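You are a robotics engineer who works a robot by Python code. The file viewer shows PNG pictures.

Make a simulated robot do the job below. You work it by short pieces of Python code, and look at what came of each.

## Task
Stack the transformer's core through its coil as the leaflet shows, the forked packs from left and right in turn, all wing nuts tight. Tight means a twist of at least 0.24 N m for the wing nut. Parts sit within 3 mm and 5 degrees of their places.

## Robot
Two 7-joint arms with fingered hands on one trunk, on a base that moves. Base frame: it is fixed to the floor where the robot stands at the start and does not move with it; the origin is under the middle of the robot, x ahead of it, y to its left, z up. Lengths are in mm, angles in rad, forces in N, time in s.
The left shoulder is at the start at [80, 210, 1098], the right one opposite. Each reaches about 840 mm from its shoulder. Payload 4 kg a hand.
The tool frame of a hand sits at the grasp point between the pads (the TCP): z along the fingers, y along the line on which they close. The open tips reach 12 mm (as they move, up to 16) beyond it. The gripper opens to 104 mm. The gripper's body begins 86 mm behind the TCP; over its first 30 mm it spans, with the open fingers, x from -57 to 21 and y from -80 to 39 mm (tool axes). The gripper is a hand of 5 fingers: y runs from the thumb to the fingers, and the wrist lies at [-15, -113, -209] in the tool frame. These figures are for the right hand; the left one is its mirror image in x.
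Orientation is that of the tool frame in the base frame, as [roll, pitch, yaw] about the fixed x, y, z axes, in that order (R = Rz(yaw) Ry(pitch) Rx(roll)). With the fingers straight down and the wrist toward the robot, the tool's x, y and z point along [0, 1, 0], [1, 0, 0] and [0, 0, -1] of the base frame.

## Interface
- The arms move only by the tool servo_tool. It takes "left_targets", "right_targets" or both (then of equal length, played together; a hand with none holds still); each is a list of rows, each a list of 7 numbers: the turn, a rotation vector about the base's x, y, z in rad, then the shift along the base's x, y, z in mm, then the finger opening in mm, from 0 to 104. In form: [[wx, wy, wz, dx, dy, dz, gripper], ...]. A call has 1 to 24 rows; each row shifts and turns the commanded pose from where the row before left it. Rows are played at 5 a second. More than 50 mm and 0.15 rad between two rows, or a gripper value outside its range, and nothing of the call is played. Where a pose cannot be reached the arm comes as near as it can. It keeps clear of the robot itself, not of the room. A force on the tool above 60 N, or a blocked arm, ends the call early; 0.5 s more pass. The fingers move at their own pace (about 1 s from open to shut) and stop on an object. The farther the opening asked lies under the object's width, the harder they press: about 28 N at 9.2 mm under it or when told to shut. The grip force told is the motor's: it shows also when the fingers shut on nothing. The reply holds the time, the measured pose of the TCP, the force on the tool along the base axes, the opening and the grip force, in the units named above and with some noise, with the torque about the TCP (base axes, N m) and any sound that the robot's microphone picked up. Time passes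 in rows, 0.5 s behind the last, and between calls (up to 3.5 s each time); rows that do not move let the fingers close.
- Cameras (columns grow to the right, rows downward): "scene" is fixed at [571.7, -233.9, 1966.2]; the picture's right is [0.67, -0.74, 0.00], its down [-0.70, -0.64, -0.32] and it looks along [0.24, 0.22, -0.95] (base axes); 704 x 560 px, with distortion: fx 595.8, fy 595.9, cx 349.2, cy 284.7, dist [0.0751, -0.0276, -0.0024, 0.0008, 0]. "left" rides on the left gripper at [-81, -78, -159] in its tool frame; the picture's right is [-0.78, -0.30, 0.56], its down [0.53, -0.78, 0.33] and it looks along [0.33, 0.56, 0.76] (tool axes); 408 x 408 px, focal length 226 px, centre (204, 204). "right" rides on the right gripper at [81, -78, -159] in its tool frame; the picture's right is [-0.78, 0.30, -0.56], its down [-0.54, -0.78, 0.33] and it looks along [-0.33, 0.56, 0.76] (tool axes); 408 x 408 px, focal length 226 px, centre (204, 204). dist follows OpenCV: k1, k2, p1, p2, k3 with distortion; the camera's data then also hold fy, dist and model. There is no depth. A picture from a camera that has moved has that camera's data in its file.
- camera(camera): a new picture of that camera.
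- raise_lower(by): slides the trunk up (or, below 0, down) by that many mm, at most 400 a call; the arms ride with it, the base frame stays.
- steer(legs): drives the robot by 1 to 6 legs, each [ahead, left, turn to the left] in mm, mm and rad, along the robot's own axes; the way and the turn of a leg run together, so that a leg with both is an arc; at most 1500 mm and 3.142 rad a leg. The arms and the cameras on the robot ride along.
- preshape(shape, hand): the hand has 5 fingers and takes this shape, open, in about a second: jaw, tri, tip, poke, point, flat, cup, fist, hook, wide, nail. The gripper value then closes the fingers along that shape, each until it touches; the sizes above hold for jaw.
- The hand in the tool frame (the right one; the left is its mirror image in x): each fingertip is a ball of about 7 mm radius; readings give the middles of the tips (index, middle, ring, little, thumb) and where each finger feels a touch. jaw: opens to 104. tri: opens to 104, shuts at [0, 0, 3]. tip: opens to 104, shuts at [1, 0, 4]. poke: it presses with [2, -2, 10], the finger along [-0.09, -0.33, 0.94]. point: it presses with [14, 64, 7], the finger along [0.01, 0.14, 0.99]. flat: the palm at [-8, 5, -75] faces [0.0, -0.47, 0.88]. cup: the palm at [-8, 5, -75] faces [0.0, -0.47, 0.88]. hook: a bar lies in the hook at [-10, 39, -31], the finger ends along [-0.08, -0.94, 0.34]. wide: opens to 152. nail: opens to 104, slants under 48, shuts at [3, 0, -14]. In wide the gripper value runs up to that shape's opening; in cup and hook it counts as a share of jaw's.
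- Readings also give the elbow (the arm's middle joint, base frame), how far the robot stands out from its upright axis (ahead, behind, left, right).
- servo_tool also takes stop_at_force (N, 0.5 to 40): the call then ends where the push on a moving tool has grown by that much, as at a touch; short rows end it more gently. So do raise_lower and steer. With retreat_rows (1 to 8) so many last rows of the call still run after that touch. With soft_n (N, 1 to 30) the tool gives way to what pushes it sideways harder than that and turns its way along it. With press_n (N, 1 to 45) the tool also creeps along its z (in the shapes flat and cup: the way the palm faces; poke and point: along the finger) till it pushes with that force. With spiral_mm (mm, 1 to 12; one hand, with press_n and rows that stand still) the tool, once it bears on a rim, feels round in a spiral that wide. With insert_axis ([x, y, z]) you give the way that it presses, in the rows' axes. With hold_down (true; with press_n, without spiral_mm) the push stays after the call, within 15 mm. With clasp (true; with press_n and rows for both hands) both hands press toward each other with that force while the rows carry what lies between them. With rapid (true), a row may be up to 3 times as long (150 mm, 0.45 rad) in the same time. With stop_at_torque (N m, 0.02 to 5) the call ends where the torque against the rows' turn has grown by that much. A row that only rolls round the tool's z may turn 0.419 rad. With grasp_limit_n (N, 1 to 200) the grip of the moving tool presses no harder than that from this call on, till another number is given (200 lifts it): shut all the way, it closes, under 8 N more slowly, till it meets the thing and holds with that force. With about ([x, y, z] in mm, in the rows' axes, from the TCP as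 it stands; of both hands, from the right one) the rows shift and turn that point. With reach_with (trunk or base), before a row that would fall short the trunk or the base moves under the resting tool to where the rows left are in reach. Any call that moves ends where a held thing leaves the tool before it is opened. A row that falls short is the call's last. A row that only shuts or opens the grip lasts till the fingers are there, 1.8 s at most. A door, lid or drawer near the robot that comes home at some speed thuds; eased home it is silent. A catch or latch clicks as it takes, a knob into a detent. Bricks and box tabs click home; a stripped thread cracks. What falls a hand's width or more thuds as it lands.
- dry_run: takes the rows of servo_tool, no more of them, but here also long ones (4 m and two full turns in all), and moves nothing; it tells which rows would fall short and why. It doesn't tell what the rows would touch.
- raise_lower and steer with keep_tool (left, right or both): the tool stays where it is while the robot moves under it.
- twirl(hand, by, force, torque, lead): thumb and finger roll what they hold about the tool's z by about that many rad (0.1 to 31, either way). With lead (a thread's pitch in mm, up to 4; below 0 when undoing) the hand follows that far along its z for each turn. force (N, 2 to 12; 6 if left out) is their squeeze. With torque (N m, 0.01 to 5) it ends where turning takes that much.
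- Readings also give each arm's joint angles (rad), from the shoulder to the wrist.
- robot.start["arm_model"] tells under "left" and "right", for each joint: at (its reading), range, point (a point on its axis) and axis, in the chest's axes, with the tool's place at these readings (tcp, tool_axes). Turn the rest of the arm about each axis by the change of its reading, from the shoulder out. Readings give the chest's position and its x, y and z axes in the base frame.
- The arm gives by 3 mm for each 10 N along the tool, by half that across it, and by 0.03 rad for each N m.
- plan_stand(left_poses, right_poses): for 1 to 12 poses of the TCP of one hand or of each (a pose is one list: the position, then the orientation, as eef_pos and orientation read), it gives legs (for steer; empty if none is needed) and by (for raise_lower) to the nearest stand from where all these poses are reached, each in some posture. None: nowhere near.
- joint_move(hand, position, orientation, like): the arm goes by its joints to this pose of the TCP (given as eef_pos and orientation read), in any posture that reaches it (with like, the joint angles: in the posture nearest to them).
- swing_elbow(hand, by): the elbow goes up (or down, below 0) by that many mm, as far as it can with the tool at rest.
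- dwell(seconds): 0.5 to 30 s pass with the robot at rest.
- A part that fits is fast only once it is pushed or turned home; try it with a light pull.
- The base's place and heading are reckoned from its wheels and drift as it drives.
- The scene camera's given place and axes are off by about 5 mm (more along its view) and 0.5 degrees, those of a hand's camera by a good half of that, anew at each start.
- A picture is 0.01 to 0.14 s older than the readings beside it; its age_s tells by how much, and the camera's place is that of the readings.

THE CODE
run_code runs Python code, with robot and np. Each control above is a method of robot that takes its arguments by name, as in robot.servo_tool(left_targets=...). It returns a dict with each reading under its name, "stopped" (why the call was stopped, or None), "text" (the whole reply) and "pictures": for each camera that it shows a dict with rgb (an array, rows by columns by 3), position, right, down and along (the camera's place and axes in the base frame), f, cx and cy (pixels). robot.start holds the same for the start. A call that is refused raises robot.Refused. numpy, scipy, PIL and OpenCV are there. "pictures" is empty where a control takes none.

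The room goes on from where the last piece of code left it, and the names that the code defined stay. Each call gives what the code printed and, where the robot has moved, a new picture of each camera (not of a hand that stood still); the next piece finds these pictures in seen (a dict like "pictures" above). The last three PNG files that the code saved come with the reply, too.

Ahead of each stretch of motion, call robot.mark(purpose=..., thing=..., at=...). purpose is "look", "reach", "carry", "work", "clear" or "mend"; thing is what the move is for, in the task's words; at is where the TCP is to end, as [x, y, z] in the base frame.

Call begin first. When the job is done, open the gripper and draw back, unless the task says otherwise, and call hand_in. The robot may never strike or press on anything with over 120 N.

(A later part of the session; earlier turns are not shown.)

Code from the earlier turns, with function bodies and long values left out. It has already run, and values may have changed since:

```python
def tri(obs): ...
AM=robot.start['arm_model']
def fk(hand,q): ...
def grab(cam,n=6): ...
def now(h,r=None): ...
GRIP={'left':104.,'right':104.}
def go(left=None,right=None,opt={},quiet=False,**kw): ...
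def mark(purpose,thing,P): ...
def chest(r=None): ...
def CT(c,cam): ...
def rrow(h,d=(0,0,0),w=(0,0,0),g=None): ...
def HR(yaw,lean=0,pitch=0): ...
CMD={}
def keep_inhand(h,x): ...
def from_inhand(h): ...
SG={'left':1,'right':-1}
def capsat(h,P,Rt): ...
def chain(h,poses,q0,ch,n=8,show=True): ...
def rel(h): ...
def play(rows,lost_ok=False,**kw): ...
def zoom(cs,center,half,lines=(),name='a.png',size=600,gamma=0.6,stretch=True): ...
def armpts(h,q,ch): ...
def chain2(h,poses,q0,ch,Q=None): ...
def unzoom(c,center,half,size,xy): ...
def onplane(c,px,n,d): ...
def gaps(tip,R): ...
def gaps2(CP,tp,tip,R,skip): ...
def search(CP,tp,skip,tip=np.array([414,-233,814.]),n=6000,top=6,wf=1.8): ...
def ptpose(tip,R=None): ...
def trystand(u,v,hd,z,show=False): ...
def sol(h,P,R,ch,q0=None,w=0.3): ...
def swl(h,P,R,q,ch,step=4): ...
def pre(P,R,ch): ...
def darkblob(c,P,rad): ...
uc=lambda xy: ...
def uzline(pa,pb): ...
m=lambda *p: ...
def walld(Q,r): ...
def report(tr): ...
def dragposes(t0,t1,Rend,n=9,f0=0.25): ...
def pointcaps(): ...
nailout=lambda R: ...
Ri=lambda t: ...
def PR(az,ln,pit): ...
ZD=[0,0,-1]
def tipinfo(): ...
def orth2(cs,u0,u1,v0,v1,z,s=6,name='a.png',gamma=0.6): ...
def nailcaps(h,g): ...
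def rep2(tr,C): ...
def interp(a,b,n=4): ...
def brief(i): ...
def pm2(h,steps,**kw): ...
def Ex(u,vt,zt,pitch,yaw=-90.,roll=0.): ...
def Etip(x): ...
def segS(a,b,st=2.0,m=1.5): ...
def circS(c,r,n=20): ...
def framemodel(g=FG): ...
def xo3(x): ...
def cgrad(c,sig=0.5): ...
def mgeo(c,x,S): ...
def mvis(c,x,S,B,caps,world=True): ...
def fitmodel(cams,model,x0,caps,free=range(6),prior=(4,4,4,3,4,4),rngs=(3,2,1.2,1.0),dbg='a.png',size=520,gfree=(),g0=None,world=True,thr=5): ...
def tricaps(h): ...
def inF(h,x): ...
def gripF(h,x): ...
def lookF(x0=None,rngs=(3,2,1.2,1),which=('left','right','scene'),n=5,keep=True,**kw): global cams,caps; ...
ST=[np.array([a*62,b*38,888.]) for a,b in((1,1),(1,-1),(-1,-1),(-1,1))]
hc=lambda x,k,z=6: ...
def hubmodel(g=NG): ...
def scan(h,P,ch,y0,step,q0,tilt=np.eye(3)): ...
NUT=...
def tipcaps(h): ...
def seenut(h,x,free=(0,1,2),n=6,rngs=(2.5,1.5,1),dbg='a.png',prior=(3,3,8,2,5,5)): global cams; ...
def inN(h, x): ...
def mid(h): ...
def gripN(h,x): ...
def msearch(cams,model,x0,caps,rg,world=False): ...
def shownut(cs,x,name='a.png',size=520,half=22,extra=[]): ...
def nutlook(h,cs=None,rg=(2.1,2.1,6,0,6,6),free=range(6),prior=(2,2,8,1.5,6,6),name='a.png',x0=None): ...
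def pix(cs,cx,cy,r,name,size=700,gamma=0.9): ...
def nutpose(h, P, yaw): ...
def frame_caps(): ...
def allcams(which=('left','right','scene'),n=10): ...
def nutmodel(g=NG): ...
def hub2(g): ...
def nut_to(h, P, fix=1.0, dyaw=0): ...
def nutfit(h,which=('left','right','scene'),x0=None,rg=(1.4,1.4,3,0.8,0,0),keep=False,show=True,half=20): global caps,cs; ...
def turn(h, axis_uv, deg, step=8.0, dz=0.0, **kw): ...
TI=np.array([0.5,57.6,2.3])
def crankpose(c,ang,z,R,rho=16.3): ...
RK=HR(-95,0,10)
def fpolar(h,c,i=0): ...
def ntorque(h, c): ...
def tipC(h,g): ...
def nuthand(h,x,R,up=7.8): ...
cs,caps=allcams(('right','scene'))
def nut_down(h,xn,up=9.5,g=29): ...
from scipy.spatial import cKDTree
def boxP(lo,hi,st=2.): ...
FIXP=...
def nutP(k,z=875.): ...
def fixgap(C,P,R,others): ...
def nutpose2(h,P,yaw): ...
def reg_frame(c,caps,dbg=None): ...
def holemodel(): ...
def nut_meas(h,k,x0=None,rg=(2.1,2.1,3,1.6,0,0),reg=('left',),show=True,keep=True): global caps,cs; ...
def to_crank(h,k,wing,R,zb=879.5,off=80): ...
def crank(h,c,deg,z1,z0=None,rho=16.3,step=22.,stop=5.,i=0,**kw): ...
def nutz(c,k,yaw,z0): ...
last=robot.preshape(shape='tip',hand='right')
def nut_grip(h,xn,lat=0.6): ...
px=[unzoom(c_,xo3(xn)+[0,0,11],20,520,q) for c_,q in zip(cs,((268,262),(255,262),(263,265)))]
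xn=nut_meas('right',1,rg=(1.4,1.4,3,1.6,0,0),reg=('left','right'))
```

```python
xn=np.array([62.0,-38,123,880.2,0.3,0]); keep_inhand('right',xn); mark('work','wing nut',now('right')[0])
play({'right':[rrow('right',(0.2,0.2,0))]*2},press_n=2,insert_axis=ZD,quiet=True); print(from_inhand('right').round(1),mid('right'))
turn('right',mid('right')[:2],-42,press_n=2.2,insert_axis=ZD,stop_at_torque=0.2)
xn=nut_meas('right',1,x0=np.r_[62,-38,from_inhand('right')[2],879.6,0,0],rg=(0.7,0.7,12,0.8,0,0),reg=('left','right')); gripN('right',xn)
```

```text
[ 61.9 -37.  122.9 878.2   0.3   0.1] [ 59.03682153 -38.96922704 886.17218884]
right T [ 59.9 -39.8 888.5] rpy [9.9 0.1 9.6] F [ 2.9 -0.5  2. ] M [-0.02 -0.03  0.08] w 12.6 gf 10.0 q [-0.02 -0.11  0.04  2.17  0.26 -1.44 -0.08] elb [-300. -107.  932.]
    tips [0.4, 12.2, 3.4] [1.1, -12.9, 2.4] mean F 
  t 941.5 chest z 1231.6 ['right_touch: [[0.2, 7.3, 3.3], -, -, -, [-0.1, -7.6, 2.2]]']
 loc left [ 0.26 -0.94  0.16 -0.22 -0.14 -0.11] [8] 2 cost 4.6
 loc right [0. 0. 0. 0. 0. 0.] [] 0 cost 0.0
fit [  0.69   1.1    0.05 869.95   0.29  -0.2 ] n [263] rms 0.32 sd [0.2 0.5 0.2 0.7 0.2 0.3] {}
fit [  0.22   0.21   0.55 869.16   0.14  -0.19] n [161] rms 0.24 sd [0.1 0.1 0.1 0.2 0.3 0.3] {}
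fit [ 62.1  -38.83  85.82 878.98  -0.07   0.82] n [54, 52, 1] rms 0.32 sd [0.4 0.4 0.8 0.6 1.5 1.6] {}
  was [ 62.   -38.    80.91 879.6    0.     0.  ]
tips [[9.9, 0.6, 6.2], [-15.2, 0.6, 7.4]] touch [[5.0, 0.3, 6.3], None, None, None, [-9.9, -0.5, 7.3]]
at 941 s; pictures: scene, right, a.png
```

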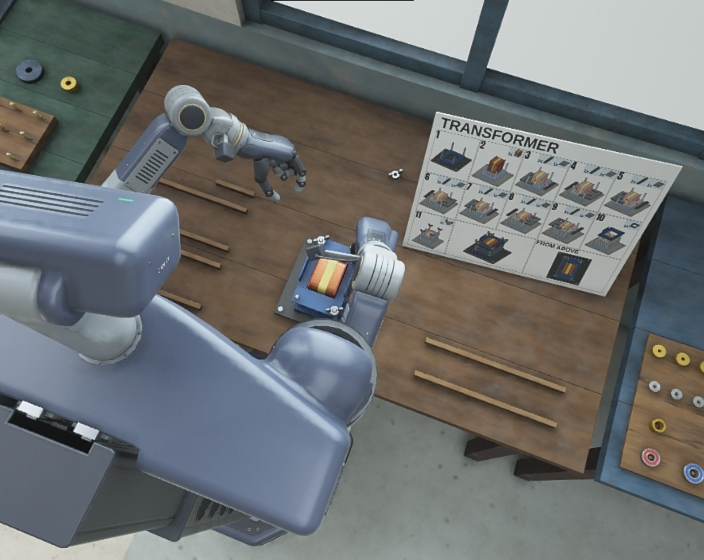

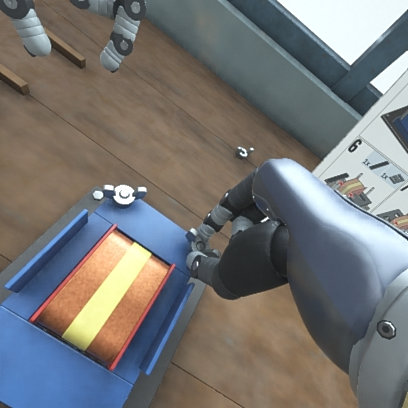

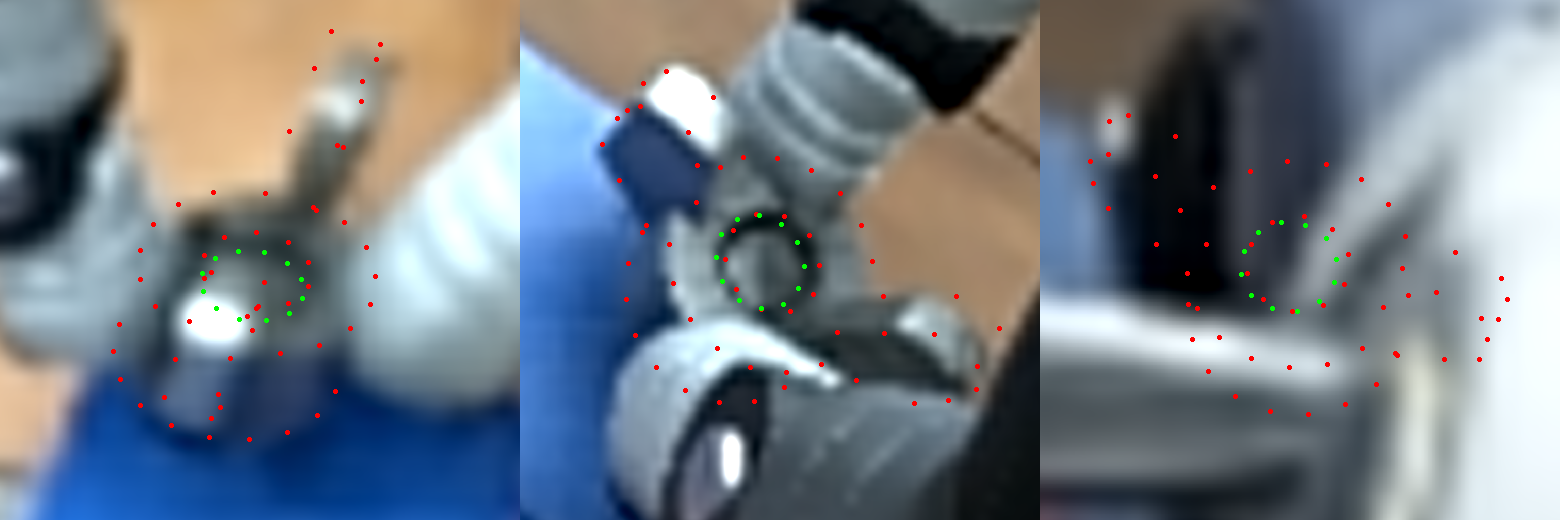

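```python
import inspect
from PIL import Image
ims=[robot.camera(camera=k)['pictures'][k]['rgb'] for k in ('left','right','scene')]
Image.fromarray(np.hstack([np.array(Image.fromarray(i).resize((816,816),Image.LANCZOS)) for i in ims[:2]])).save('a.png')
Image.fromarray(ims[2]).resize((1408,1120),Image.LANCZOS).save('b.png')
print(TI,SG,CMD,GRIP,RK); print({k:v for k,v in last.items() if k not in('pictures','text')})
```

```text
[ 0.5 57.6  2.3] {'left': 1, 'right': -1} {'left': (array([114.56547022, 124.98497462, 931.91      ]), array([[ 0.62516193,  0.70611303, -0.33253113],
       [ 0.62318236, -0.70809905, -0.3320233 ],
       [-0.46991096,  0.00034079, -0.88271376]])), 'right': (array([ 59.89244548, -39.76532621, 888.5       ]), array([[-0.16473244,  0.98587103, -0.03035666],
       [ 0.97120112,  0.16749878,  0.16944776],
       [ 0.17213834, -0.00156888, -0.98507154]]))} {'left': 32.0, 'right': 0.0} [[ 0.9961947  -0.08583165  0.01513444]
 [-0.08715574 -0.98106026  0.17298739]
 [ 0.         -0.17364818 -0.98480775]]
{'stopped': None, 'clock': 941.5, 'left_eef_pos': [895.5, 214.9, 932.3], 'left_orientation': [3.139, 0.49, 1.145], 'left_ft_force': [0.1, 0.0, -0.8], 'left_moment': [0.0, 0.02, 0.01], 'left_gripper_width': 32.8, 'left_gripper_force': 0.0, 'left_shape': 'tip', 'left_fingertips': [[0.3, 23.5, 3.2], [8.3, -4.6, -46.6], [25.0, -7.0, -54.9], [37.3, -8.1, -62.0], [-0.3, -24.1, 2.4]], 'left_joint angles': [0.548, 0.571, -0.873, 1.639, 1.07, -1.456, -0.093], 'left_elbow': [573.4, 390.1, 967.8], 'right_eef_pos': [906.5, 41.1, 888.5], 'right_orientation': [-3.14, -0.173, 2.109], 'right_ft_force': [2.9, 0.6, 2.0], 'right_moment': [-0.01, -0.04, 0.08], 'right_gripper_width': 12.6, 'right_gripper_force': 10.0, 'right_shape': 'tip', 'right_fingertips': [[0.4, 12.2, 3.4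], [-8.1, -2.3, -59.8], [-24.4, -4.5, -65.4], [-37.9, -5.8, -69.9], [1.1, -12.9, 2.4]], 'right_touch': [[0.2, 7.3, 3.3], None, None, None, [-0.1, -7.6, 2.2]], 'right_joint angles': [-0.016, -0.11, 0.037, 2.168, 0.257, -1.436, -0.082], 'right_elbow': [595.4, -152.0, 932.5], "right joints allow a turn about the tool's z of": [1.222, -3.84], 'trunk travel left (down, up)': [-604.0, 236.0], 'robot x, y, heading': [490.3, 35.0, 0.37], 'stands out': [525.0, 270.0, 369.0, 275.0], 'chest position': [493.7, 36.3, 1231.6], 'chest axes': [[0.9319, 0.3628, -0.002], [-0.3628, 0.9319, -0.0003], [0.0017, 0.001, 1.0]]}
at 941 s; pictures: a.png, b.png
```

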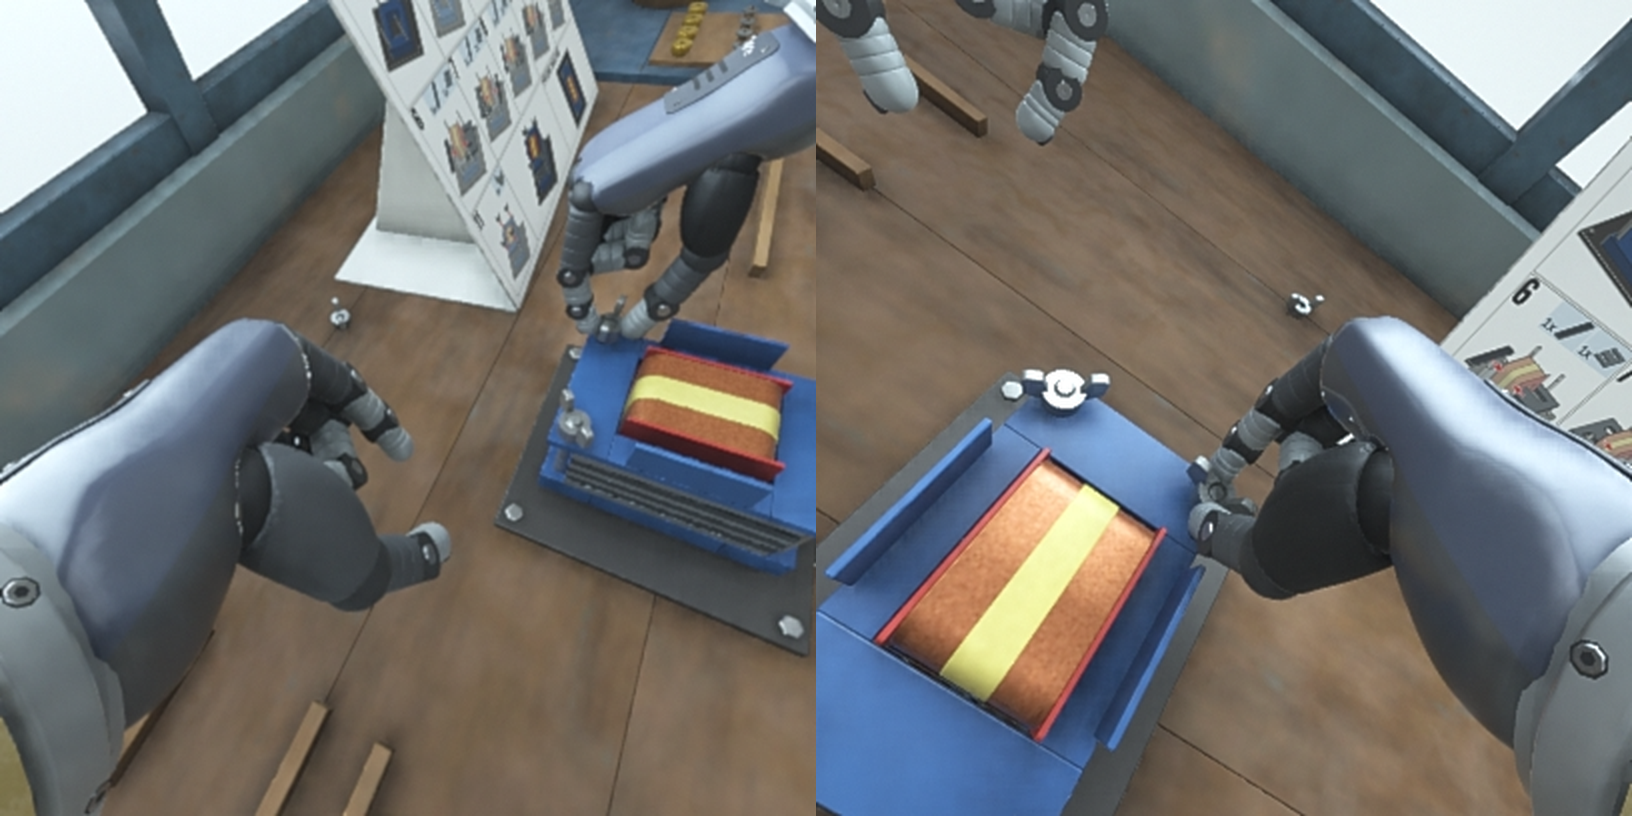

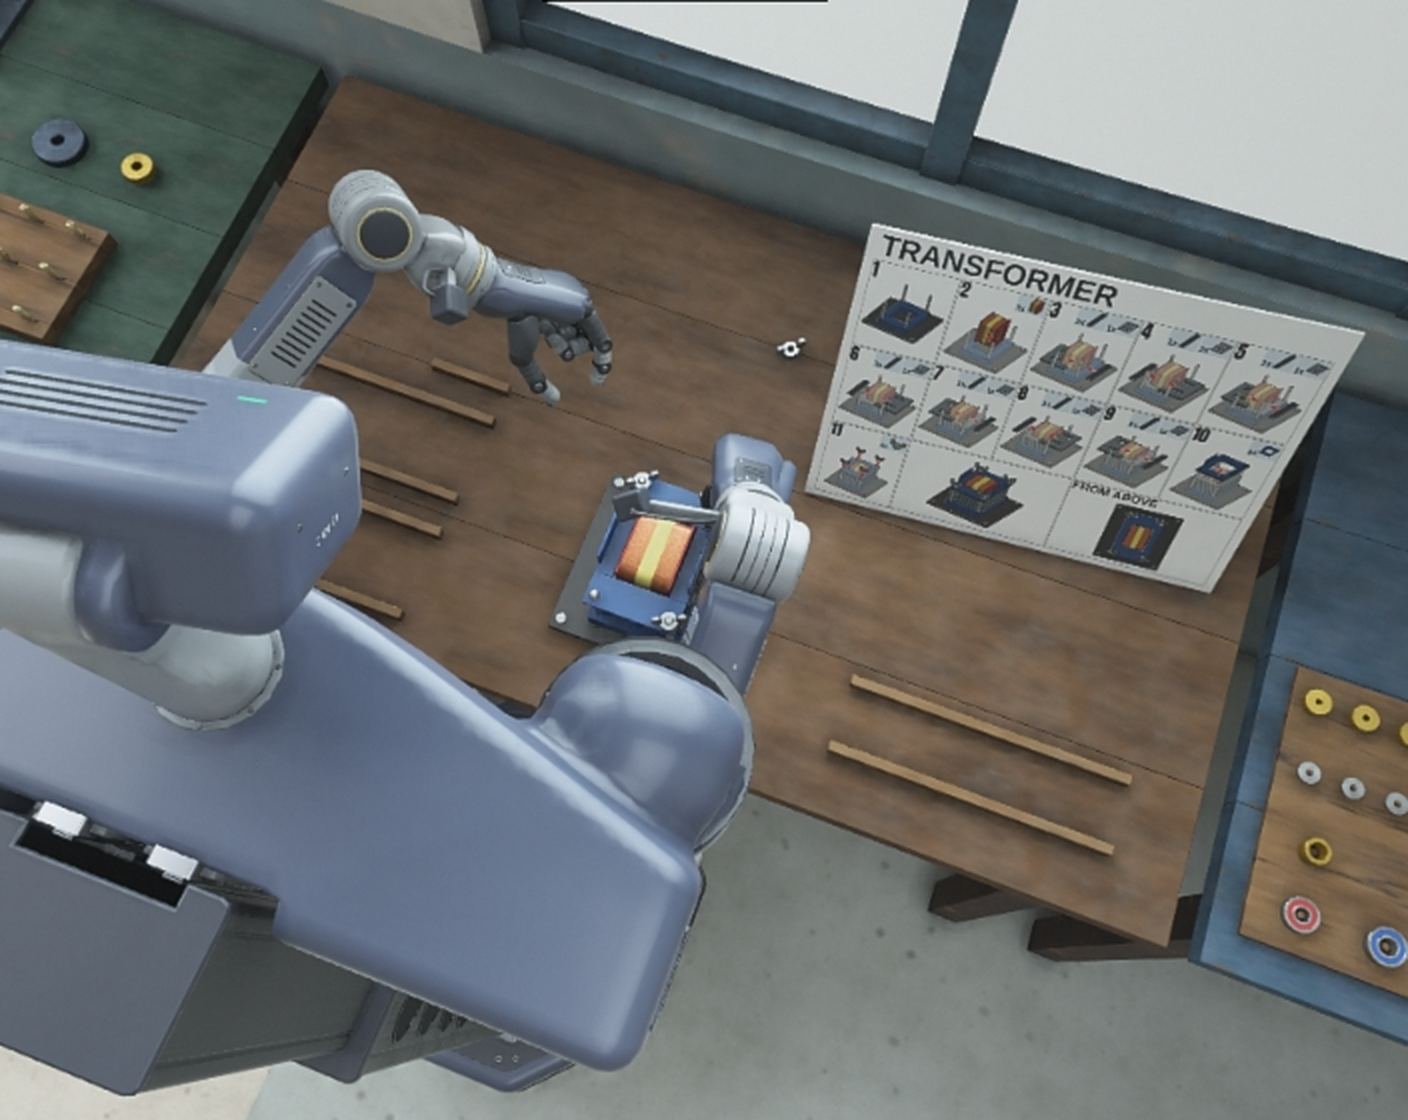

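```python
h='right'; q0=last['right_joint angles']
for yaw,lean,p in [(20,0,10),(30,0,10),(30,10,10),(45,0,10),(15,10,10)]:
    R=HR(yaw,lean,p); ti=TI*[SG[h],1,1]
    poses=[now(h)]+[(np.r_[ST[1][:2]+16.8*np.array([np.cos(a),np.sin(a)]),896]-R@ti,R) for a in np.radians([165,75,-15,-105])]
    print(yaw,lean,p); chain2(h,poses,q0,chest())
```

```text
20 0 10
[ 60. -40. 888.] [-0.03 -0.11  0.02  2.18  0.23 -1.44 -0.06] err 0 mg 0.38 elb [-298. -111.  932.] wr [ -43. -109. 1092.] leaf (303, 99)
[ -7. -52. 908.] [-0.09 -0.1  -0.01  2.35  0.11 -1.78 -0.2 ] err 0 mg 0.22 elb [-294. -115.  931.] wr [ -73.  -92. 1134.] leaf (349, 155)
[ 13. -41. 908.] [-0.11 -0.02 -0.04  2.28  0.08 -1.79 -0.16] err 0 mg 0.21 elb [-269. -113.  928.] wr [ -52.  -80. 1134.] leaf (332, 140)
[ 25. -61. 908.] [-0.06  0.02  0.01  2.25  0.13 -1.81 -0.24] err 0 mg 0.2 elb [-259. -110.  927.] wr [ -41. -101. 1134.] leaf (321, 126)
[  5. -73. 908.] [-0.03 -0.06  0.04  2.31  0.16 -1.8  -0.29] err 0 mg 0.2 elb [-282. -110.  930.] wr [ -61. -113. 1134.] leaf (339, 143)
30 0 10
[ 60. -40. 888.] [-0.03 -0.11  0.02  2.18  0.23 -1.44 -0.06] err 0 mg 0.38 elb [-298. -111.  932.] wr [ -43. -109. 1092.] leaf (303, 99)
[ -3. -61. 908.] [-0.04 -0.06  0.05  2.31  0.24 -1.83 -0.42] err 0 mg 0.18 elb [-282. -110.  930.] wr [ -61. -112. 1134.] leaf (339, 148)
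[ 17. -50. 908.] [-0.07  0.02  0.02  2.25  0.21 -1.83 -0.38] err 0 mg 0.18 elb [-259. -110.  927.] wr [ -40. -100. 1134.] leaf (321, 133)
[ 29. -70. 908.] [-0.02  0.06  0.07  2.21  0.25 -1.85 -0.45] err 0 mg 0.16 elb [-246. -108.  927.] wr [ -29. -121. 1134.] leaf (311, 119)
[  9. -82. 908.] [ 0.01 -0.01  0.1   2.27  0.28 -1.86 -0.5 ] err 0 mg 0.15 elb [-267. -107.  928.] wr [ -49. -133. 1134.] leaf (330, 136)
30 10 10
[ 60. -40. 888.] [-0.03 -0.11  0.02  2.18  0.23 -1.44 -0.06] err 0 mg 0.38 elb [-298. -111.  932.] wr [ -43. -109. 1092.] leaf (303, 99)
[ -2. -63. 908.] [ 0.05  0.01  0.13  2.23  0.45 -1.93 -0.44] err 0 mg 0.08 elb [-261. -106.  928.] wr [ -40. -148. 1128.] leaf (321, 137)
[ 18. -51. 908.] [ 0.02  0.07  0.1   2.17  0.42 -1.91 -0.39] err 0 mg 0.1 elb [-242. -108.  927.] wr [ -20. -136. 1128.] leaf (302, 120)
[ 30. -72. 908.] [ 0.06  0.12  0.14  2.12  0.44 -1.94 -0.46] err 0 mg 0.07 elb [-227. -108.  928.] wr [  -8. -156. 1128.] leaf (293, 108)
[ 10. -84. 908.] [ 0.1   0.07  0.17  2.18  0.47 -1.96 -0.51] err 0 mg 0.05 elb [-244. -106.  927.] wr [ -29. -168. 1128.] leaf (312, 126)
45 0 10
[ 60. -40. 888.] [-0.03 -0.11  0.02  2.18  0.23 -1.44 -0.06] err 0 mg 0.38 elb [-298. -111.  932.] wr [ -43. -109. 1092.] leaf (303, 99)
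[  6. -73. 908.] [ 0.02  0.04  0.11  2.23  0.39 -1.94 -0.72] err 0 mg 0.07 elb [-253. -107.  927.] wr [ -37. -137. 1134.] leaf (320, 139)
[ 26. -61. 908.] [-0.01  0.1   0.08  2.17  0.36 -1.92 -0.67] err 0 mg 0.09 elb [-234. -108.  927.] wr [ -17. -125. 1134.] leaf (301, 125)
[ 38. -82. 908.] [ 0.04  0.15  0.12  2.12  0.38 -1.94 -0.74] err 0 mg 0.06 elb [-220. -108.  928.] wr [  -5. -146. 1134.] leaf (292, 110)
[ 17. -94. 908.] [ 0.07  0.09  0.15  2.18  0.41 -1.97 -0.79] err 0 mg 0.04 elb [-238. -107.  927.] wr [ -25. -158. 1134.] leaf (311, 126)
15 10 10
[ 60. -40. 888.] [-0.03 -0.11  0.02  2.18  0.23 -1.44 -0.06] err 0 mg 0.38 elb [-298. -111.  932.] wr [ -43. -109. 1092.] leaf (303, 99)
[ -8. -50. 908.] [-0.   -0.1   0.06  2.32  0.3  -1.79 -0.15] err 0 mg 0.21 elb [-294. -109.  932.] wr [ -67. -121. 1128.] leaf (342, 150)
[ 12. -38. 908.] [-0.04 -0.02  0.03  2.26  0.27 -1.79 -0.1 ] err 0 mg 0.21 elb [-272. -110.  928.] wr [ -46. -110. 1128.] leaf (323, 133)
[ 24. -59. 908.] [ 0.01  0.02  0.08  2.22  0.31 -1.82 -0.17] err 0 mg 0.19 elb [-258. -108.  927.] wr [ -35. -130. 1128.] leaf (314, 121)
[  4. -70. 908.] [ 0.05 -0.05  0.12  2.28  0.35 -1.83 -0.22] err 0 mg 0.18 elb [-278. -106.  929.] wr [ -55. -142. 1128.] leaf (333, 140)
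at 941 s; pictures: none, as the robot has not moved
```

```python
RKR=HR(18,0,10)
to_crank('right',1,85,RKR)
cs,caps=allcams()
print(nutz(cs[0],1,85,879.3)); 
x=np.r_[ST[1][:2],85,879.3,0,0]; shownut(cs,x,half=30)
```

```text
[ 19.6 169.7 912.9] [-0.5, 56.8, 2.8]
 loc left [ 0.25 -1.    0.05 -0.22 -0.17 -0.14] [8] 2 cost 5.0
 loc right [ 0.38 -0.53  0.02 -0.1  -0.07 -0.18] [] 3 cost 2.2
fit [ 62.   -38.    84.09 879.67   0.     0.  ] n [95] rms 0.28 sd [0.9 0.4] {}
[ 84.08744515 879.66847111]
at 945 s; pictures: scene, right, a.png
```

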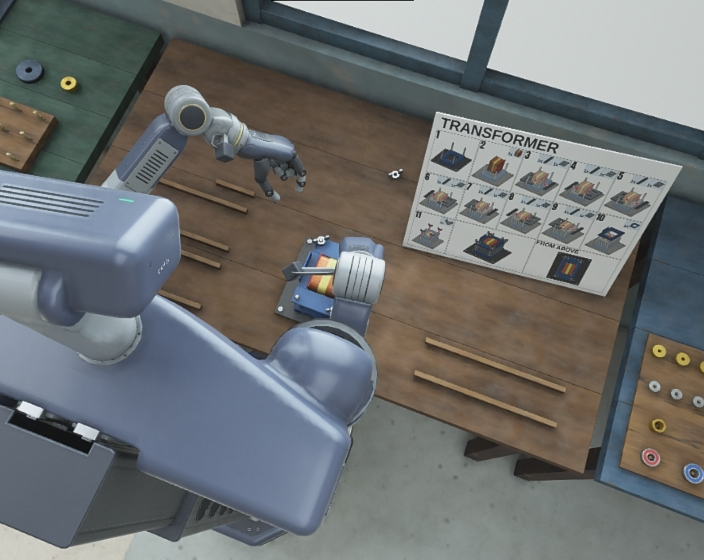

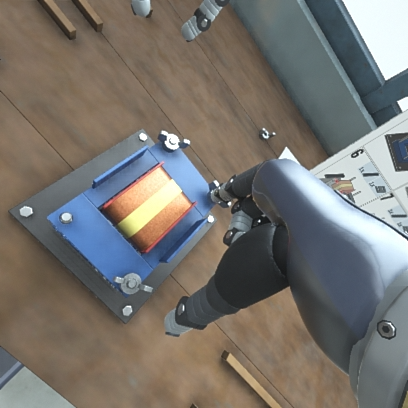

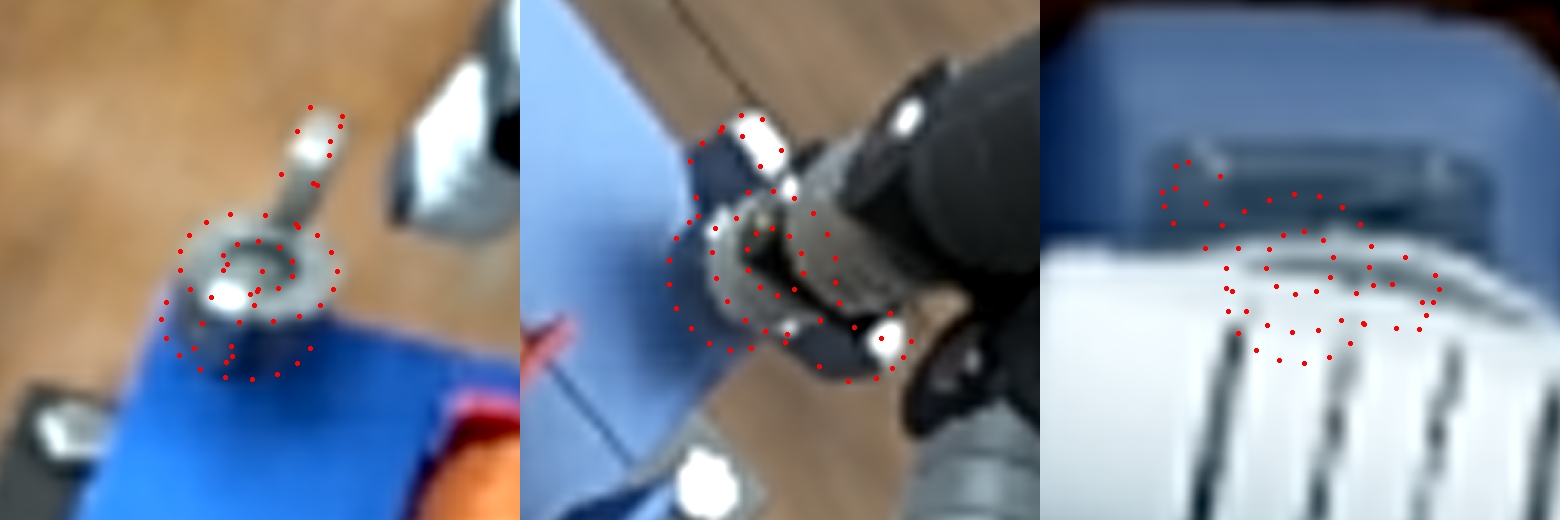

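```python
mark('work','wing nut (spin it down)',CMD['right'][0]-[0,0,17])
crank('right',ST[1],-630,895.5,z0=896.8,step=30,rho=16.8,stop=None)
cs,caps=allcams(); a=fpolar('right',ST[1])[1]
y=msearch(cs[:2],nutmodel,np.r_[ST[1][:2],a-32,878.4,0,0],caps,(0,0,45,2.4,0,0)); x=fitmodel(cs[:2],nutmodel,y,caps,free=(2,3),rngs=(1,0.8),world=False,dbg=None,thr=4); shownut(cs,x,half=30)
```

```text
track err right [ 0.5  0.4 -2.1] [ 0.01 -0.2   0.06]
right T [  5.  -70.  906.2] rpy [-0.1  9.8 18.1] F [ 2.8 -0.8  0.7] M [-0.03 -0.05 -0.06] w 102.3 gf 0.0 q [-0.01 -0.07  0.03  2.3   0.16 -1.77 -0.27] elb [-290. -106.  933.]
    tips [-0.9, 57.8, 2.1] [-0.3, -59.1, 2.2] mean F 
  t 950.4 chest z 1231.2 ['right_touch: [[4.0, 51.9, -0.4], -, -, -, -]']
finger [  15.5 -100.7  894.3] [[4.0, 51.9, -0.4], None, None, None, None] [-0.9, 57.8, 2.1]
 loc left [ 0.28 -0.96  0.   -0.2  -0.19 -0.15] [8] 2 cost 4.7
 loc right [-0.26  0.3   0.02  0.05  0.02 -0.09] [] 2 cost 1.4
fit [  62.    -38.   -126.17  878.15    0.      0.  ] n [65, 70] rms 0.32 sd [1.2 0.3] {}
at 950 s; pictures: scene, right, a.png
```

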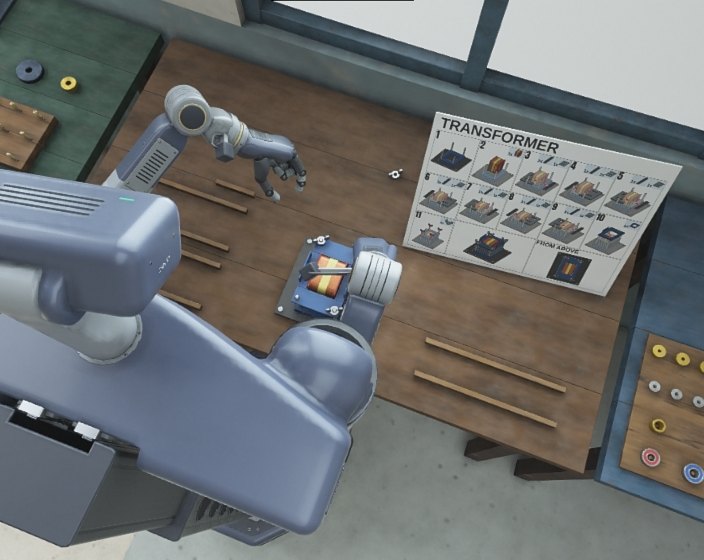

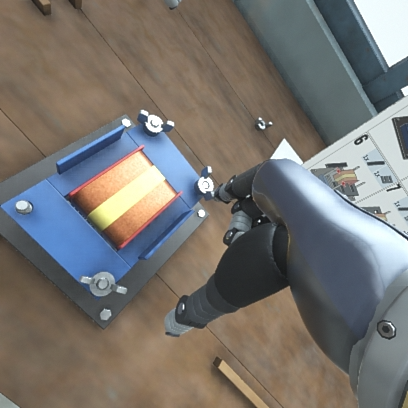

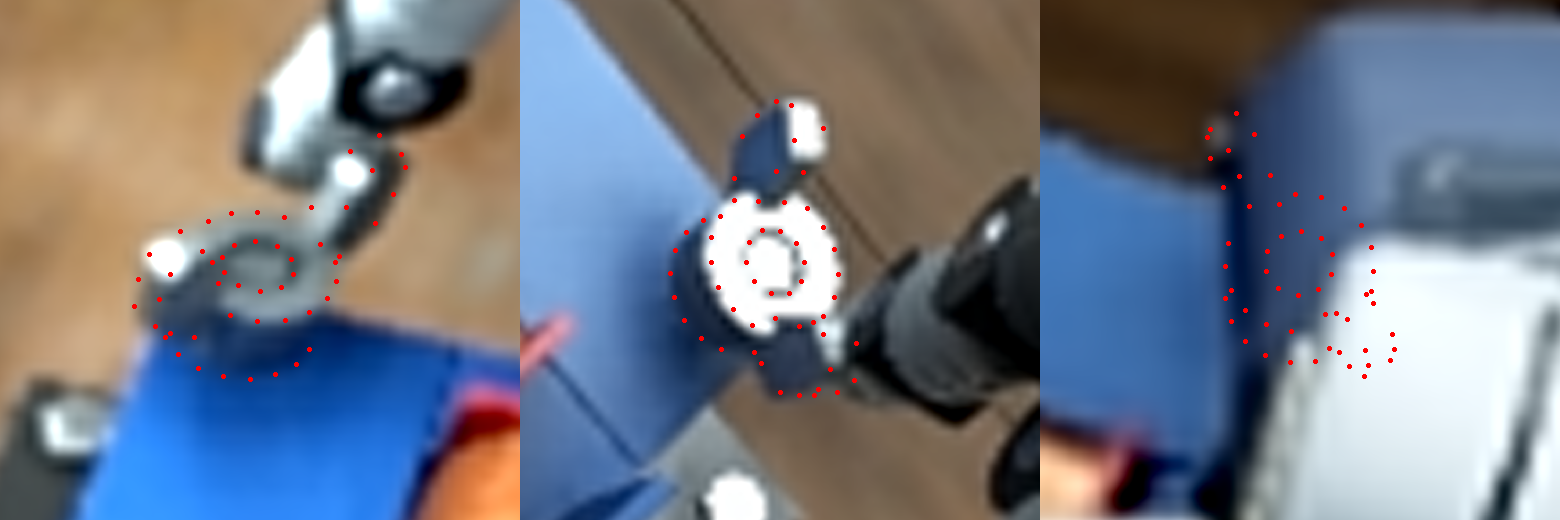

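```python
def crk(h,k,deg,z1,zn,stop=None,two=True):
    global cs,caps,x
    crank(h,ST[k],deg,z1,step=30,rho=16.8,stop=stop); print(last['stopped'],ntorque(h,ST[k]))
    cs,caps=allcams(); a=fpolar(h,ST[k])[1]
    y=msearch(cs[:2],nutmodel,np.r_[ST[k][:2],a-32,zn,0,0],caps,(0,0,45,2.4,0,0)); x=fitmodel(cs[:2],nutmodel,y,caps,free=(2,3),rngs=(1,0.8),world=False,dbg=None,thr=4); shownut(cs,x,half=30)
crk('right',1,-720,894.0,876.5)
```

```text
track err right [ 0.4 -0.3 -0.6] [ 0.09 -0.03 -0.01]
right T [  5.  -71.7 906.2] rpy [ 0.1  9.9 18.1] F [ 3.  -0.1 -0.5] M [ 0.01  0.01 -0.02] w 97.1 gf 0.0 q [ 0.01 -0.07  0.02  2.3   0.16 -1.78 -0.28] elb [-288. -103.  931.]
    tips [-1.9, 62.7, -0.5] [-0.3, -59.1, 2.2] mean F 
  t 955.7 chest z 1231.2 ['right_touch: [[1.2, 57.9, 0.8], -, -, -, -]']
finger [ 16.5 -81.6 895.9] [[1.2, 57.9, 0.8], None, None, None, None] [-1.9, 62.7, -0.5]
None [0.085, 0.045]
 loc left [ 0.22 -0.95  0.01 -0.2  -0.19 -0.19] [8] 2 cost 6.2
 loc right [ 0.27  0.57 -0.01  0.1  -0.08 -0.06] [] 2 cost 2.0
fit [  62.    -38.   -125.05  875.96    0.      0.  ] n [67, 89] rms 0.35 sd [1.3 0.3] {}
at 957 s; pictures: scene, right, a.png
```

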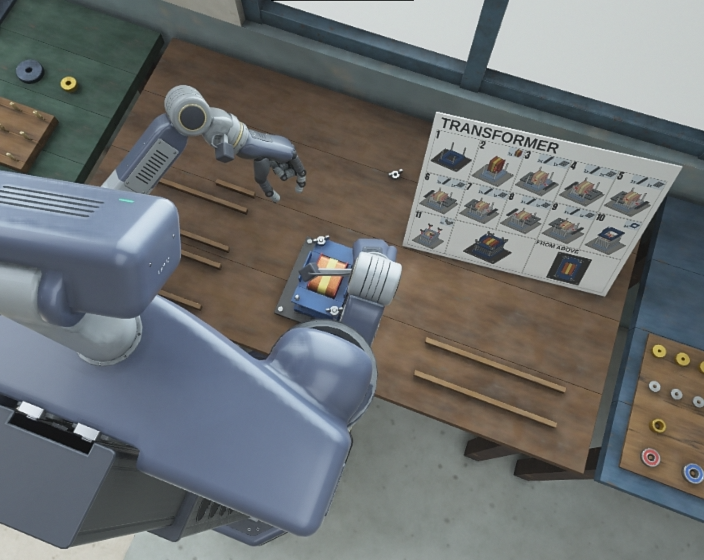

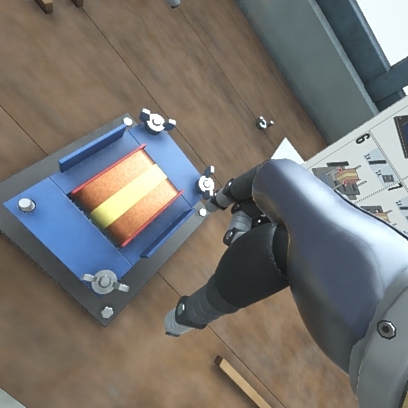

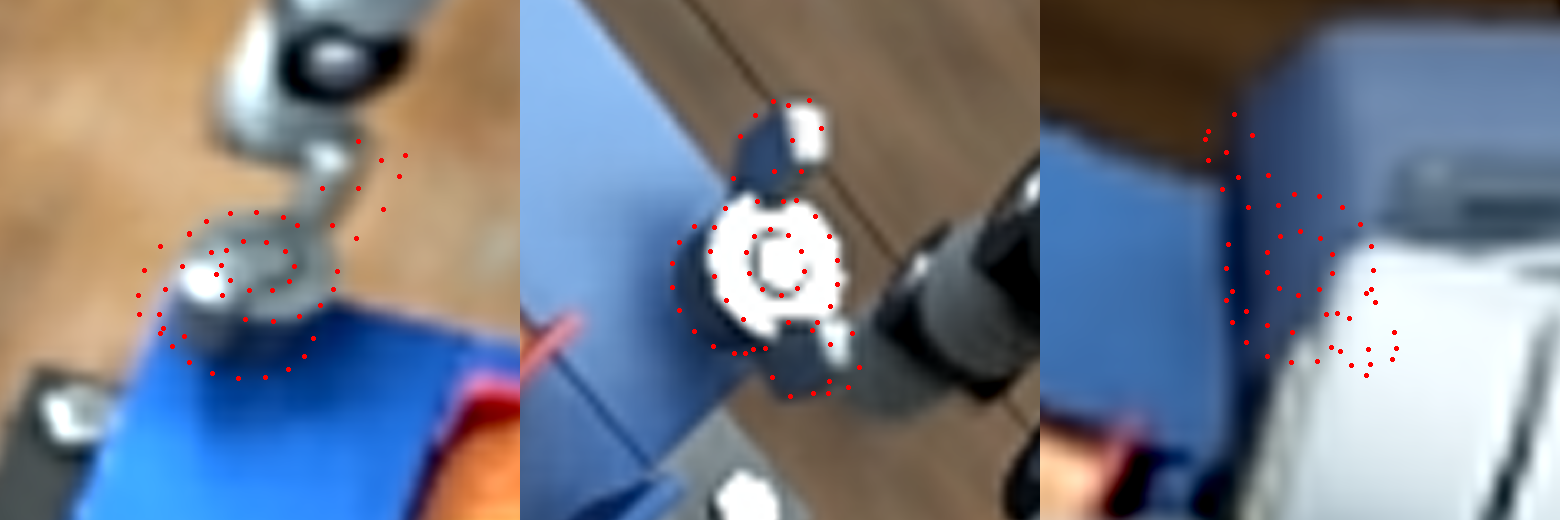

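```python
crk('right',1,-400,892.6,875.2,stop=4.5)
```

```text
track err right [-0.2 -0.1 -0. ] [0.04 0.09 0.11]
right T [ -6.5 -69.7 903.2] rpy [ 0.1 10.1 18.2] F [-0.8  1.  -0.2] M [-0.01 -0.01 -0.01] w 97.2 gf 0.1 q [ 0.01 -0.12  0.01  2.33  0.15 -1.75 -0.27] elb [-304. -106.  934.]
    tips [0.5, 47.7, 4.7] [-0.3, -59.1, 2.2] mean F 
  t 962.4 chest z 1231.3 []
finger [  30.  -145.9  890.2] None [0.5, 47.7, 4.7]
None [-0.101]
 loc left [ 0.26 -0.98 -0.03 -0.2  -0.21 -0.2 ] [8] 2 cost 6.3
 loc right [-0.2   0.06 -0.01  0.01  0.04 -0.01] [] 1 cost 0.1
fit [  62.    -38.   -143.71  874.64    0.      0.  ] n [68, 54] rms 0.3 sd [1.  0.3] {}
at 963 s; pictures: scene, right, a.png
```

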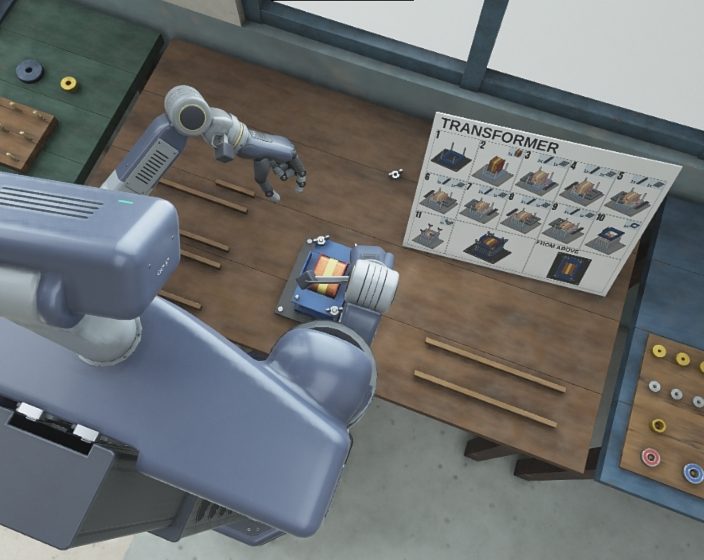

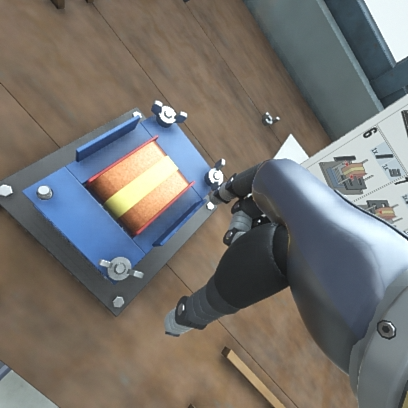

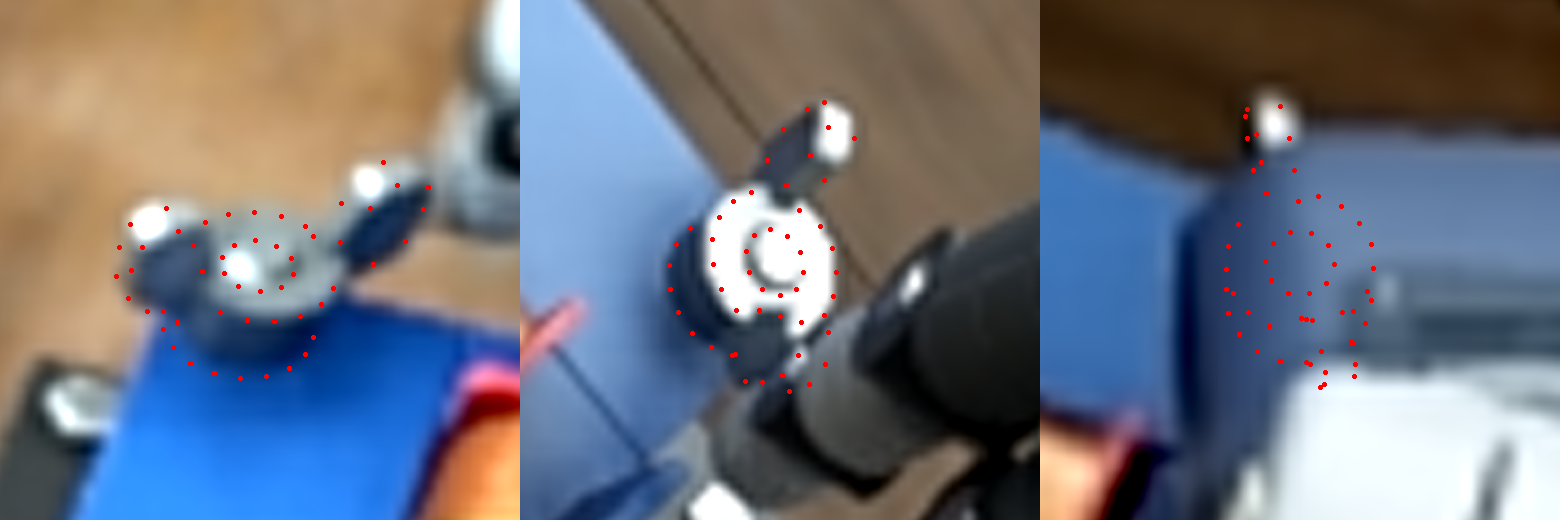

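```python
for i in (-3,-2,-1): brief(i)
```

```text
-3 950.4 right 24 d [ 18.6 -13.8 -17.4] g 104.0 {} w 102.3 gf 0.0 [[4.0, 51.9, -0.4], -, -, -, -]
-2 955.7 right 24 d [ 0.4 -1.  -1.2] g 104.0 {} w 97.1 gf 0.0 [[1.2, 57.9, 0.8], -, -, -, -]
-1 962.4 right 14 d [-11.   -2.2  -3.5] g 104.0 {'stop_at_force': 4.5} w 97.2 gf 0.1
at 963 s; pictures: none, as the robot has not moved
```

```python
def camat(h,P,R):
    s=-SG[h]
    return dict(position=np.array(P)+R@np.array([81*s,-78,-159]),right=R@np.array([-0.78,0.30*s,-0.56*s]),down=R@np.array([-0.54*s,-0.78,0.33]),along=R@np.array([-0.33*s,0.56,0.76]))
c=camat('right',*now('right')); c0=CT(grab('right',1),'right'); print(c,{k:c0[k] for k in c})
```

```text
{'position': array([ -78.30200442,   -8.14295185, 1073.46195382]), 'right': array([ 0.61692858, -0.6190272 ,  0.49820122]), 'down': array([-0.61623351, -0.77029691, -0.18920602]), 'along': array([ 0.50037156, -0.18225232, -0.84647055])} {'position': array([ -76.78978239,   -9.28728573, 1069.73709631]), 'right': array([ 0.61586327, -0.61600379,  0.49117387]), 'down': array([-0.61468654, -0.76566394, -0.18952359]), 'along': array([ 0.49282137, -0.18519735, -0.85019353])}
at 963 s; pictures: none, as the robot has not moved
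```

```python
import itertools,time
t0=time.time()
CR=capsat('right',np.zeros(3),np.eye(3)); CL=capsat('left',np.zeros(3),np.eye(3))
S3=np.r_[ST[3][:2],895.]
def placeC(C,P,R): return np.c_[C[:,:3]@R.T+P,C[:,3]]
Ls=np.vstack([placeC(CL,S3+[0,0,dz],HR(y)) for y in (-45,-70,-100,-130) for dz in (-8,20)])
Lpl=placeC(np.vstack([tipC('left',13),CL[35:]]),S3+[0,0,5],HR(-55))
def segclear(a,b,C):
    d=b-a; t=np.clip((C[:,:3]-a)@d/(d@d),0,1); return (np.linalg.norm(a+t[:,None]*d-C[:,:3],axis=1)-C[:,3]).min()
KF=cKDTree(np.vstack([FIXP]+[nutP(k) for k in range(4)])); KL=cKDTree(Ls[:,:3])
res=[]
for u,v,z,yaw,lean,pit in itertools.product((-120,-80,-40,0,40),(-230,-190,-150,-110),(890,930),(0,20,40,60),(10,25,40),(-15,0,15)):
    P=np.array([u,v,z],float); R=HR(yaw,lean,pit); c=camat('right',P,R); d=S3-c['position']; zz=d@c['along']
    px=226*np.array([d@c['right'],d@c['down']])/zz
    if zz<0 or np.abs(px).max()>175: continue
    Q=placeC(CR,P,R)
    gf=(KF.query(Q[:,:3])[0]-Q[:,3]).min()
    if gf<18: continue
    gl=(np.linalg.norm(Q[:,None,:3]-Ls[None,:,:3],axis=2)-Q[:,None,3]-Ls[None,:,3]).min()
    if gl<35: continue
    if segclear(c['position']+d*0.15,S3,Q[:-10])<12: continue
    res.append((zz,u,v,z,yaw,lean,pit,gf,gl,*px,segclear(c['position'],S3-d/np.linalg.norm(d)*15,Lpl)))
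res.sort(); print(len(res),time.time()-t0)
ch_=chest(); lo,hi=np.array(AM['right']['range']).T; k=0
for r in res[:60]:
    P=np.array(r[1:4],float); R=HR(*r[4:7]); q=chain('right',[now('right'),(P,R)],last['right_joint angles'],ch_,n=4,show=False); mg=np.minimum(q-lo,hi-q).min(); e=np.linalg.norm(ch_[1]@fk('right',q)[0]+ch_[0]-P)
    if mg>0.12 and e<2: print(np.round(r).astype(int),round(mg,2),armpts('right',q,ch_)[3].round()); k+=1
    if k>16: break
```

```text
795 3.69148325920105
[ 176  -40 -110  890   20   10    0   32   66 -152  -77    8] 0.22 [-366.  -72.  956.]
[ 178  -40 -110  890   20   10  -15   39   69 -158  -67    9] 0.26 [-427.  -50.  998.]
[ 189    0 -110  890   40   10  -15   24   78 -152  -80    6] 0.28 [-314.  -80.  937.]
[ 190  -40 -110  890    0   25   15   48   90 -173  -15    4] 0.13 [-310.  -82.  936.]
[ 194  -80 -110  890    0   25  -15   57   87 -166  -23   10] 0.18 [-485.  -20. 1075.]
[ 199  -80 -110  890   20   10    0   32   57 -108  -93   10] 0.15 [-410.  -54.  985.]
[ 200  -80 -150  890   20   10    0   71   96 -140 -126    8] 0.23 [-365.  -52.  959.]
[ 200  -80 -110  890    0   25    0   52   85 -153  -37    9] 0.2 [-418.  -27.  999.]
[ 201    0 -150  890   40   10  -15   58  112 -169 -110    5] 0.13 [-278.  -86.  930.]
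[ 203  -40 -110  890   20   25  -15   42   85 -155  -31    7] 0.39 [-376.  -47.  966.]
[ 203  -40 -110  930   20   10  -15   55   70 -159  -31    9] 0.14 [-402.  -44.  982.]
[ 203  -80 -110  890    0   25   15   47   85 -142  -52    6] 0.13 [-347.  -63.  950.]
[ 207  -40 -110  890   20   25    0   36   83 -143  -46    6] 0.16 [-320.  -74.  939.]
[ 208  -40 -110  930   20   10    0   46   67 -147  -47    8] 0.13 [-327.  -78.  941.]
[ 208  -80 -110  890   20   10  -15   39   60 -116  -78   11] 0.22 [-467.  -39. 1041.]
[ 210  -40 -110  890    0   40    0   52   87 -163   21    5] 0.34 [-353.  -48.  955.]
[ 210  -80 -150  890   20   10  -15   76   98 -148 -105    9] 0.3 [-418.  -32.  997.]
at 963 s; pictures: none, as the robot has not moved
```

```python
P0,R0=now('right'); PKR=(np.array([-45.,-125,902]),HR(22,22,-8))
wr=[(P0+[0,-2,24],R0,90),(np.array([-28.,-105,925]),HR(20,12,0),50),PKR+(32,)]
chain2('right',[w[:2] for w in [(P0,R0)]+wr],last['right_joint angles'],chest())
RN=HR(10,-28); Pn,_=nuthand('left',NUT[2],RN); print(NUT[2],Pn)
wl=[(np.array([235.,35,905]),HR(-8,-28),32),(Pn+[0,3,48],RN,32),(Pn+[0,0,28],RN,32)]
chain2('left',[w[:2] for w in [now('left')]+wl]+[(Pn,RN)],last['left_joint angles'],chest())
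rep2([w[:2] for w in wl]+[(Pn,RN)],CL)
```

```text
[ -7. -70. 903.] [-0.01 -0.12 -0.01  2.35  0.13 -1.76 -0.25] err 0 mg 0.22 elb [-301. -110.  932.] wr [ -73. -108. 1129.] leaf (347, 132)
[ -7. -72. 927.] [-0.   -0.03 -0.    2.38  0.14 -1.89 -0.23] err 0 mg 0.11 elb [-273. -110.  928.] wr [ -73. -110. 1153.] leaf (359, 142)
[ -28. -105.  925.] [ 0.28 -0.2   0.29  2.38  0.69 -1.81 -0.53] err 0 mg 0.18 elb [-318.  -82.  938.] wr [-115. -199. 1126.] leaf (389, 156)
[ -45. -125.  902.] [ 0.44 -0.28  0.45  2.21  1.02 -1.81 -0.76] err 0 mg 0.19 elb [-330.  -60.  944.] wr [-144. -257. 1074.] leaf (393, 163)
[290.3 -41.2 -46.3 801.2   0.    0. ] [290.55237796 -39.17604424 811.81423319]
[112. 126. 932.] [ 0.57  0.57 -0.87  1.66  1.08 -1.47 -0.1 ] err 0 mg 0.54 elb [-126.  404.  970.] wr [ 112.  286. 1109.] leaf (422, 200)
[235.  35. 905.] [ 0.16  0.67 -0.83  1.39  0.49 -1.05  0.73] err 0 mg 0.95 elb [-73. 352. 986.] wr [ 138.  161. 1083.] leaf (296, 134)
[291. -36. 860.] [-0.21  0.81 -0.77  0.96  0.14 -0.9   1.3 ] err 0 mg 0.93 elb [ -37.  280. 1012.] wr [ 159.   54. 1037.] leaf (184, 53)
[291. -39. 840.] [-0.23  0.81 -0.77  0.9   0.12 -0.84  1.32] err 0 mg 0.87 elb [ -40.  276. 1010.] wr [ 159.   51. 1017.] leaf (176, 44)
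[291. -39. 812.] [-0.26  0.79 -0.78  0.82  0.1  -0.75  1.34] err 0 mg 0.78 elb [ -43.  272. 1008.] wr [159.  51. 989.] leaf (171, 37)
[235.  35. 905.] wall 164 leaf 134 floor 94 obs 69
[291. -36. 860.] wall 108 leaf 53 floor 48 obs 30
[291. -39. 840.] wall 108 leaf 44 floor 28 obs 12
[291. -39. 812.] wall 108 leaf 37 floor 0 obs 2
at 963 s; pictures: none, as the robot has not moved
```

```python
mark('reach','wing nut (the last one)',Pn)
wr=[(P0+[0,-2,22],R0,90),(np.array([-28.,-105,922]),HR(20,12,0),50),PKR+(32,)]
go(left=wl,right=wr,vmax=32,rnd=20)
h='left'; c=CT(grab(h,10),h); y=msearch([c],nutmodel,NUT[2],tipcaps(h),(5,5,12,0,0,0))
xn=fitmodel([c],nutmodel,y,tipcaps(h),free=(0,1,2),rngs=(1.5,1.2,1),world=False,dbg=None,thr=3); shownut([c],xn,half=30); print(inN(h,xn))
```

```text
track err left [-4.4 -0.2 -1.6] [ 0.19  0.12 -0.65]
  track err right [ 0.1 -0.5  0.1] [-0.15  0.23 -0.18]
left T [286.2 -39.4 838.2] rpy [-27.8   0.1   9.4] F [0.  1.2 0.6] M [-0.01 -0.04 -0.01] w 32.8 gf 0.0 q [-0.25  0.81 -0.77  0.87  0.13 -0.82  1.31] elb [ -46.  277. 1013.]
    tips [0.3, 23.5, 3.2] [-0.3, -24.1, 2.4] mean F 
right T [ -44.9 -125.5  902.1] rpy [22.1 -7.1 18.8] F [ 0.2 -0.7 -0.1] M [0.   0.01 0.  ] w 30.3 gf 0.0 q [ 0.44 -0.26  0.45  2.19  1.01 -1.82 -0.76] elb [-331.  -57.  943.]
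    tips [0.2, 22.7, 3.9] [-0.4, -24.0, 2.8] mean F 
  t 966.4 chest z 1231.1 []
fit [289.89 -41.82 -46.6  801.2    0.     0.  ] n [84] rms 0.45 sd [0.2 0.2 0.9] {}
[[ 20.2   1.7  34. ]
 [-27.4   1.7  35.1]]
at 966 s; pictures: scene, right, left, a.png
```

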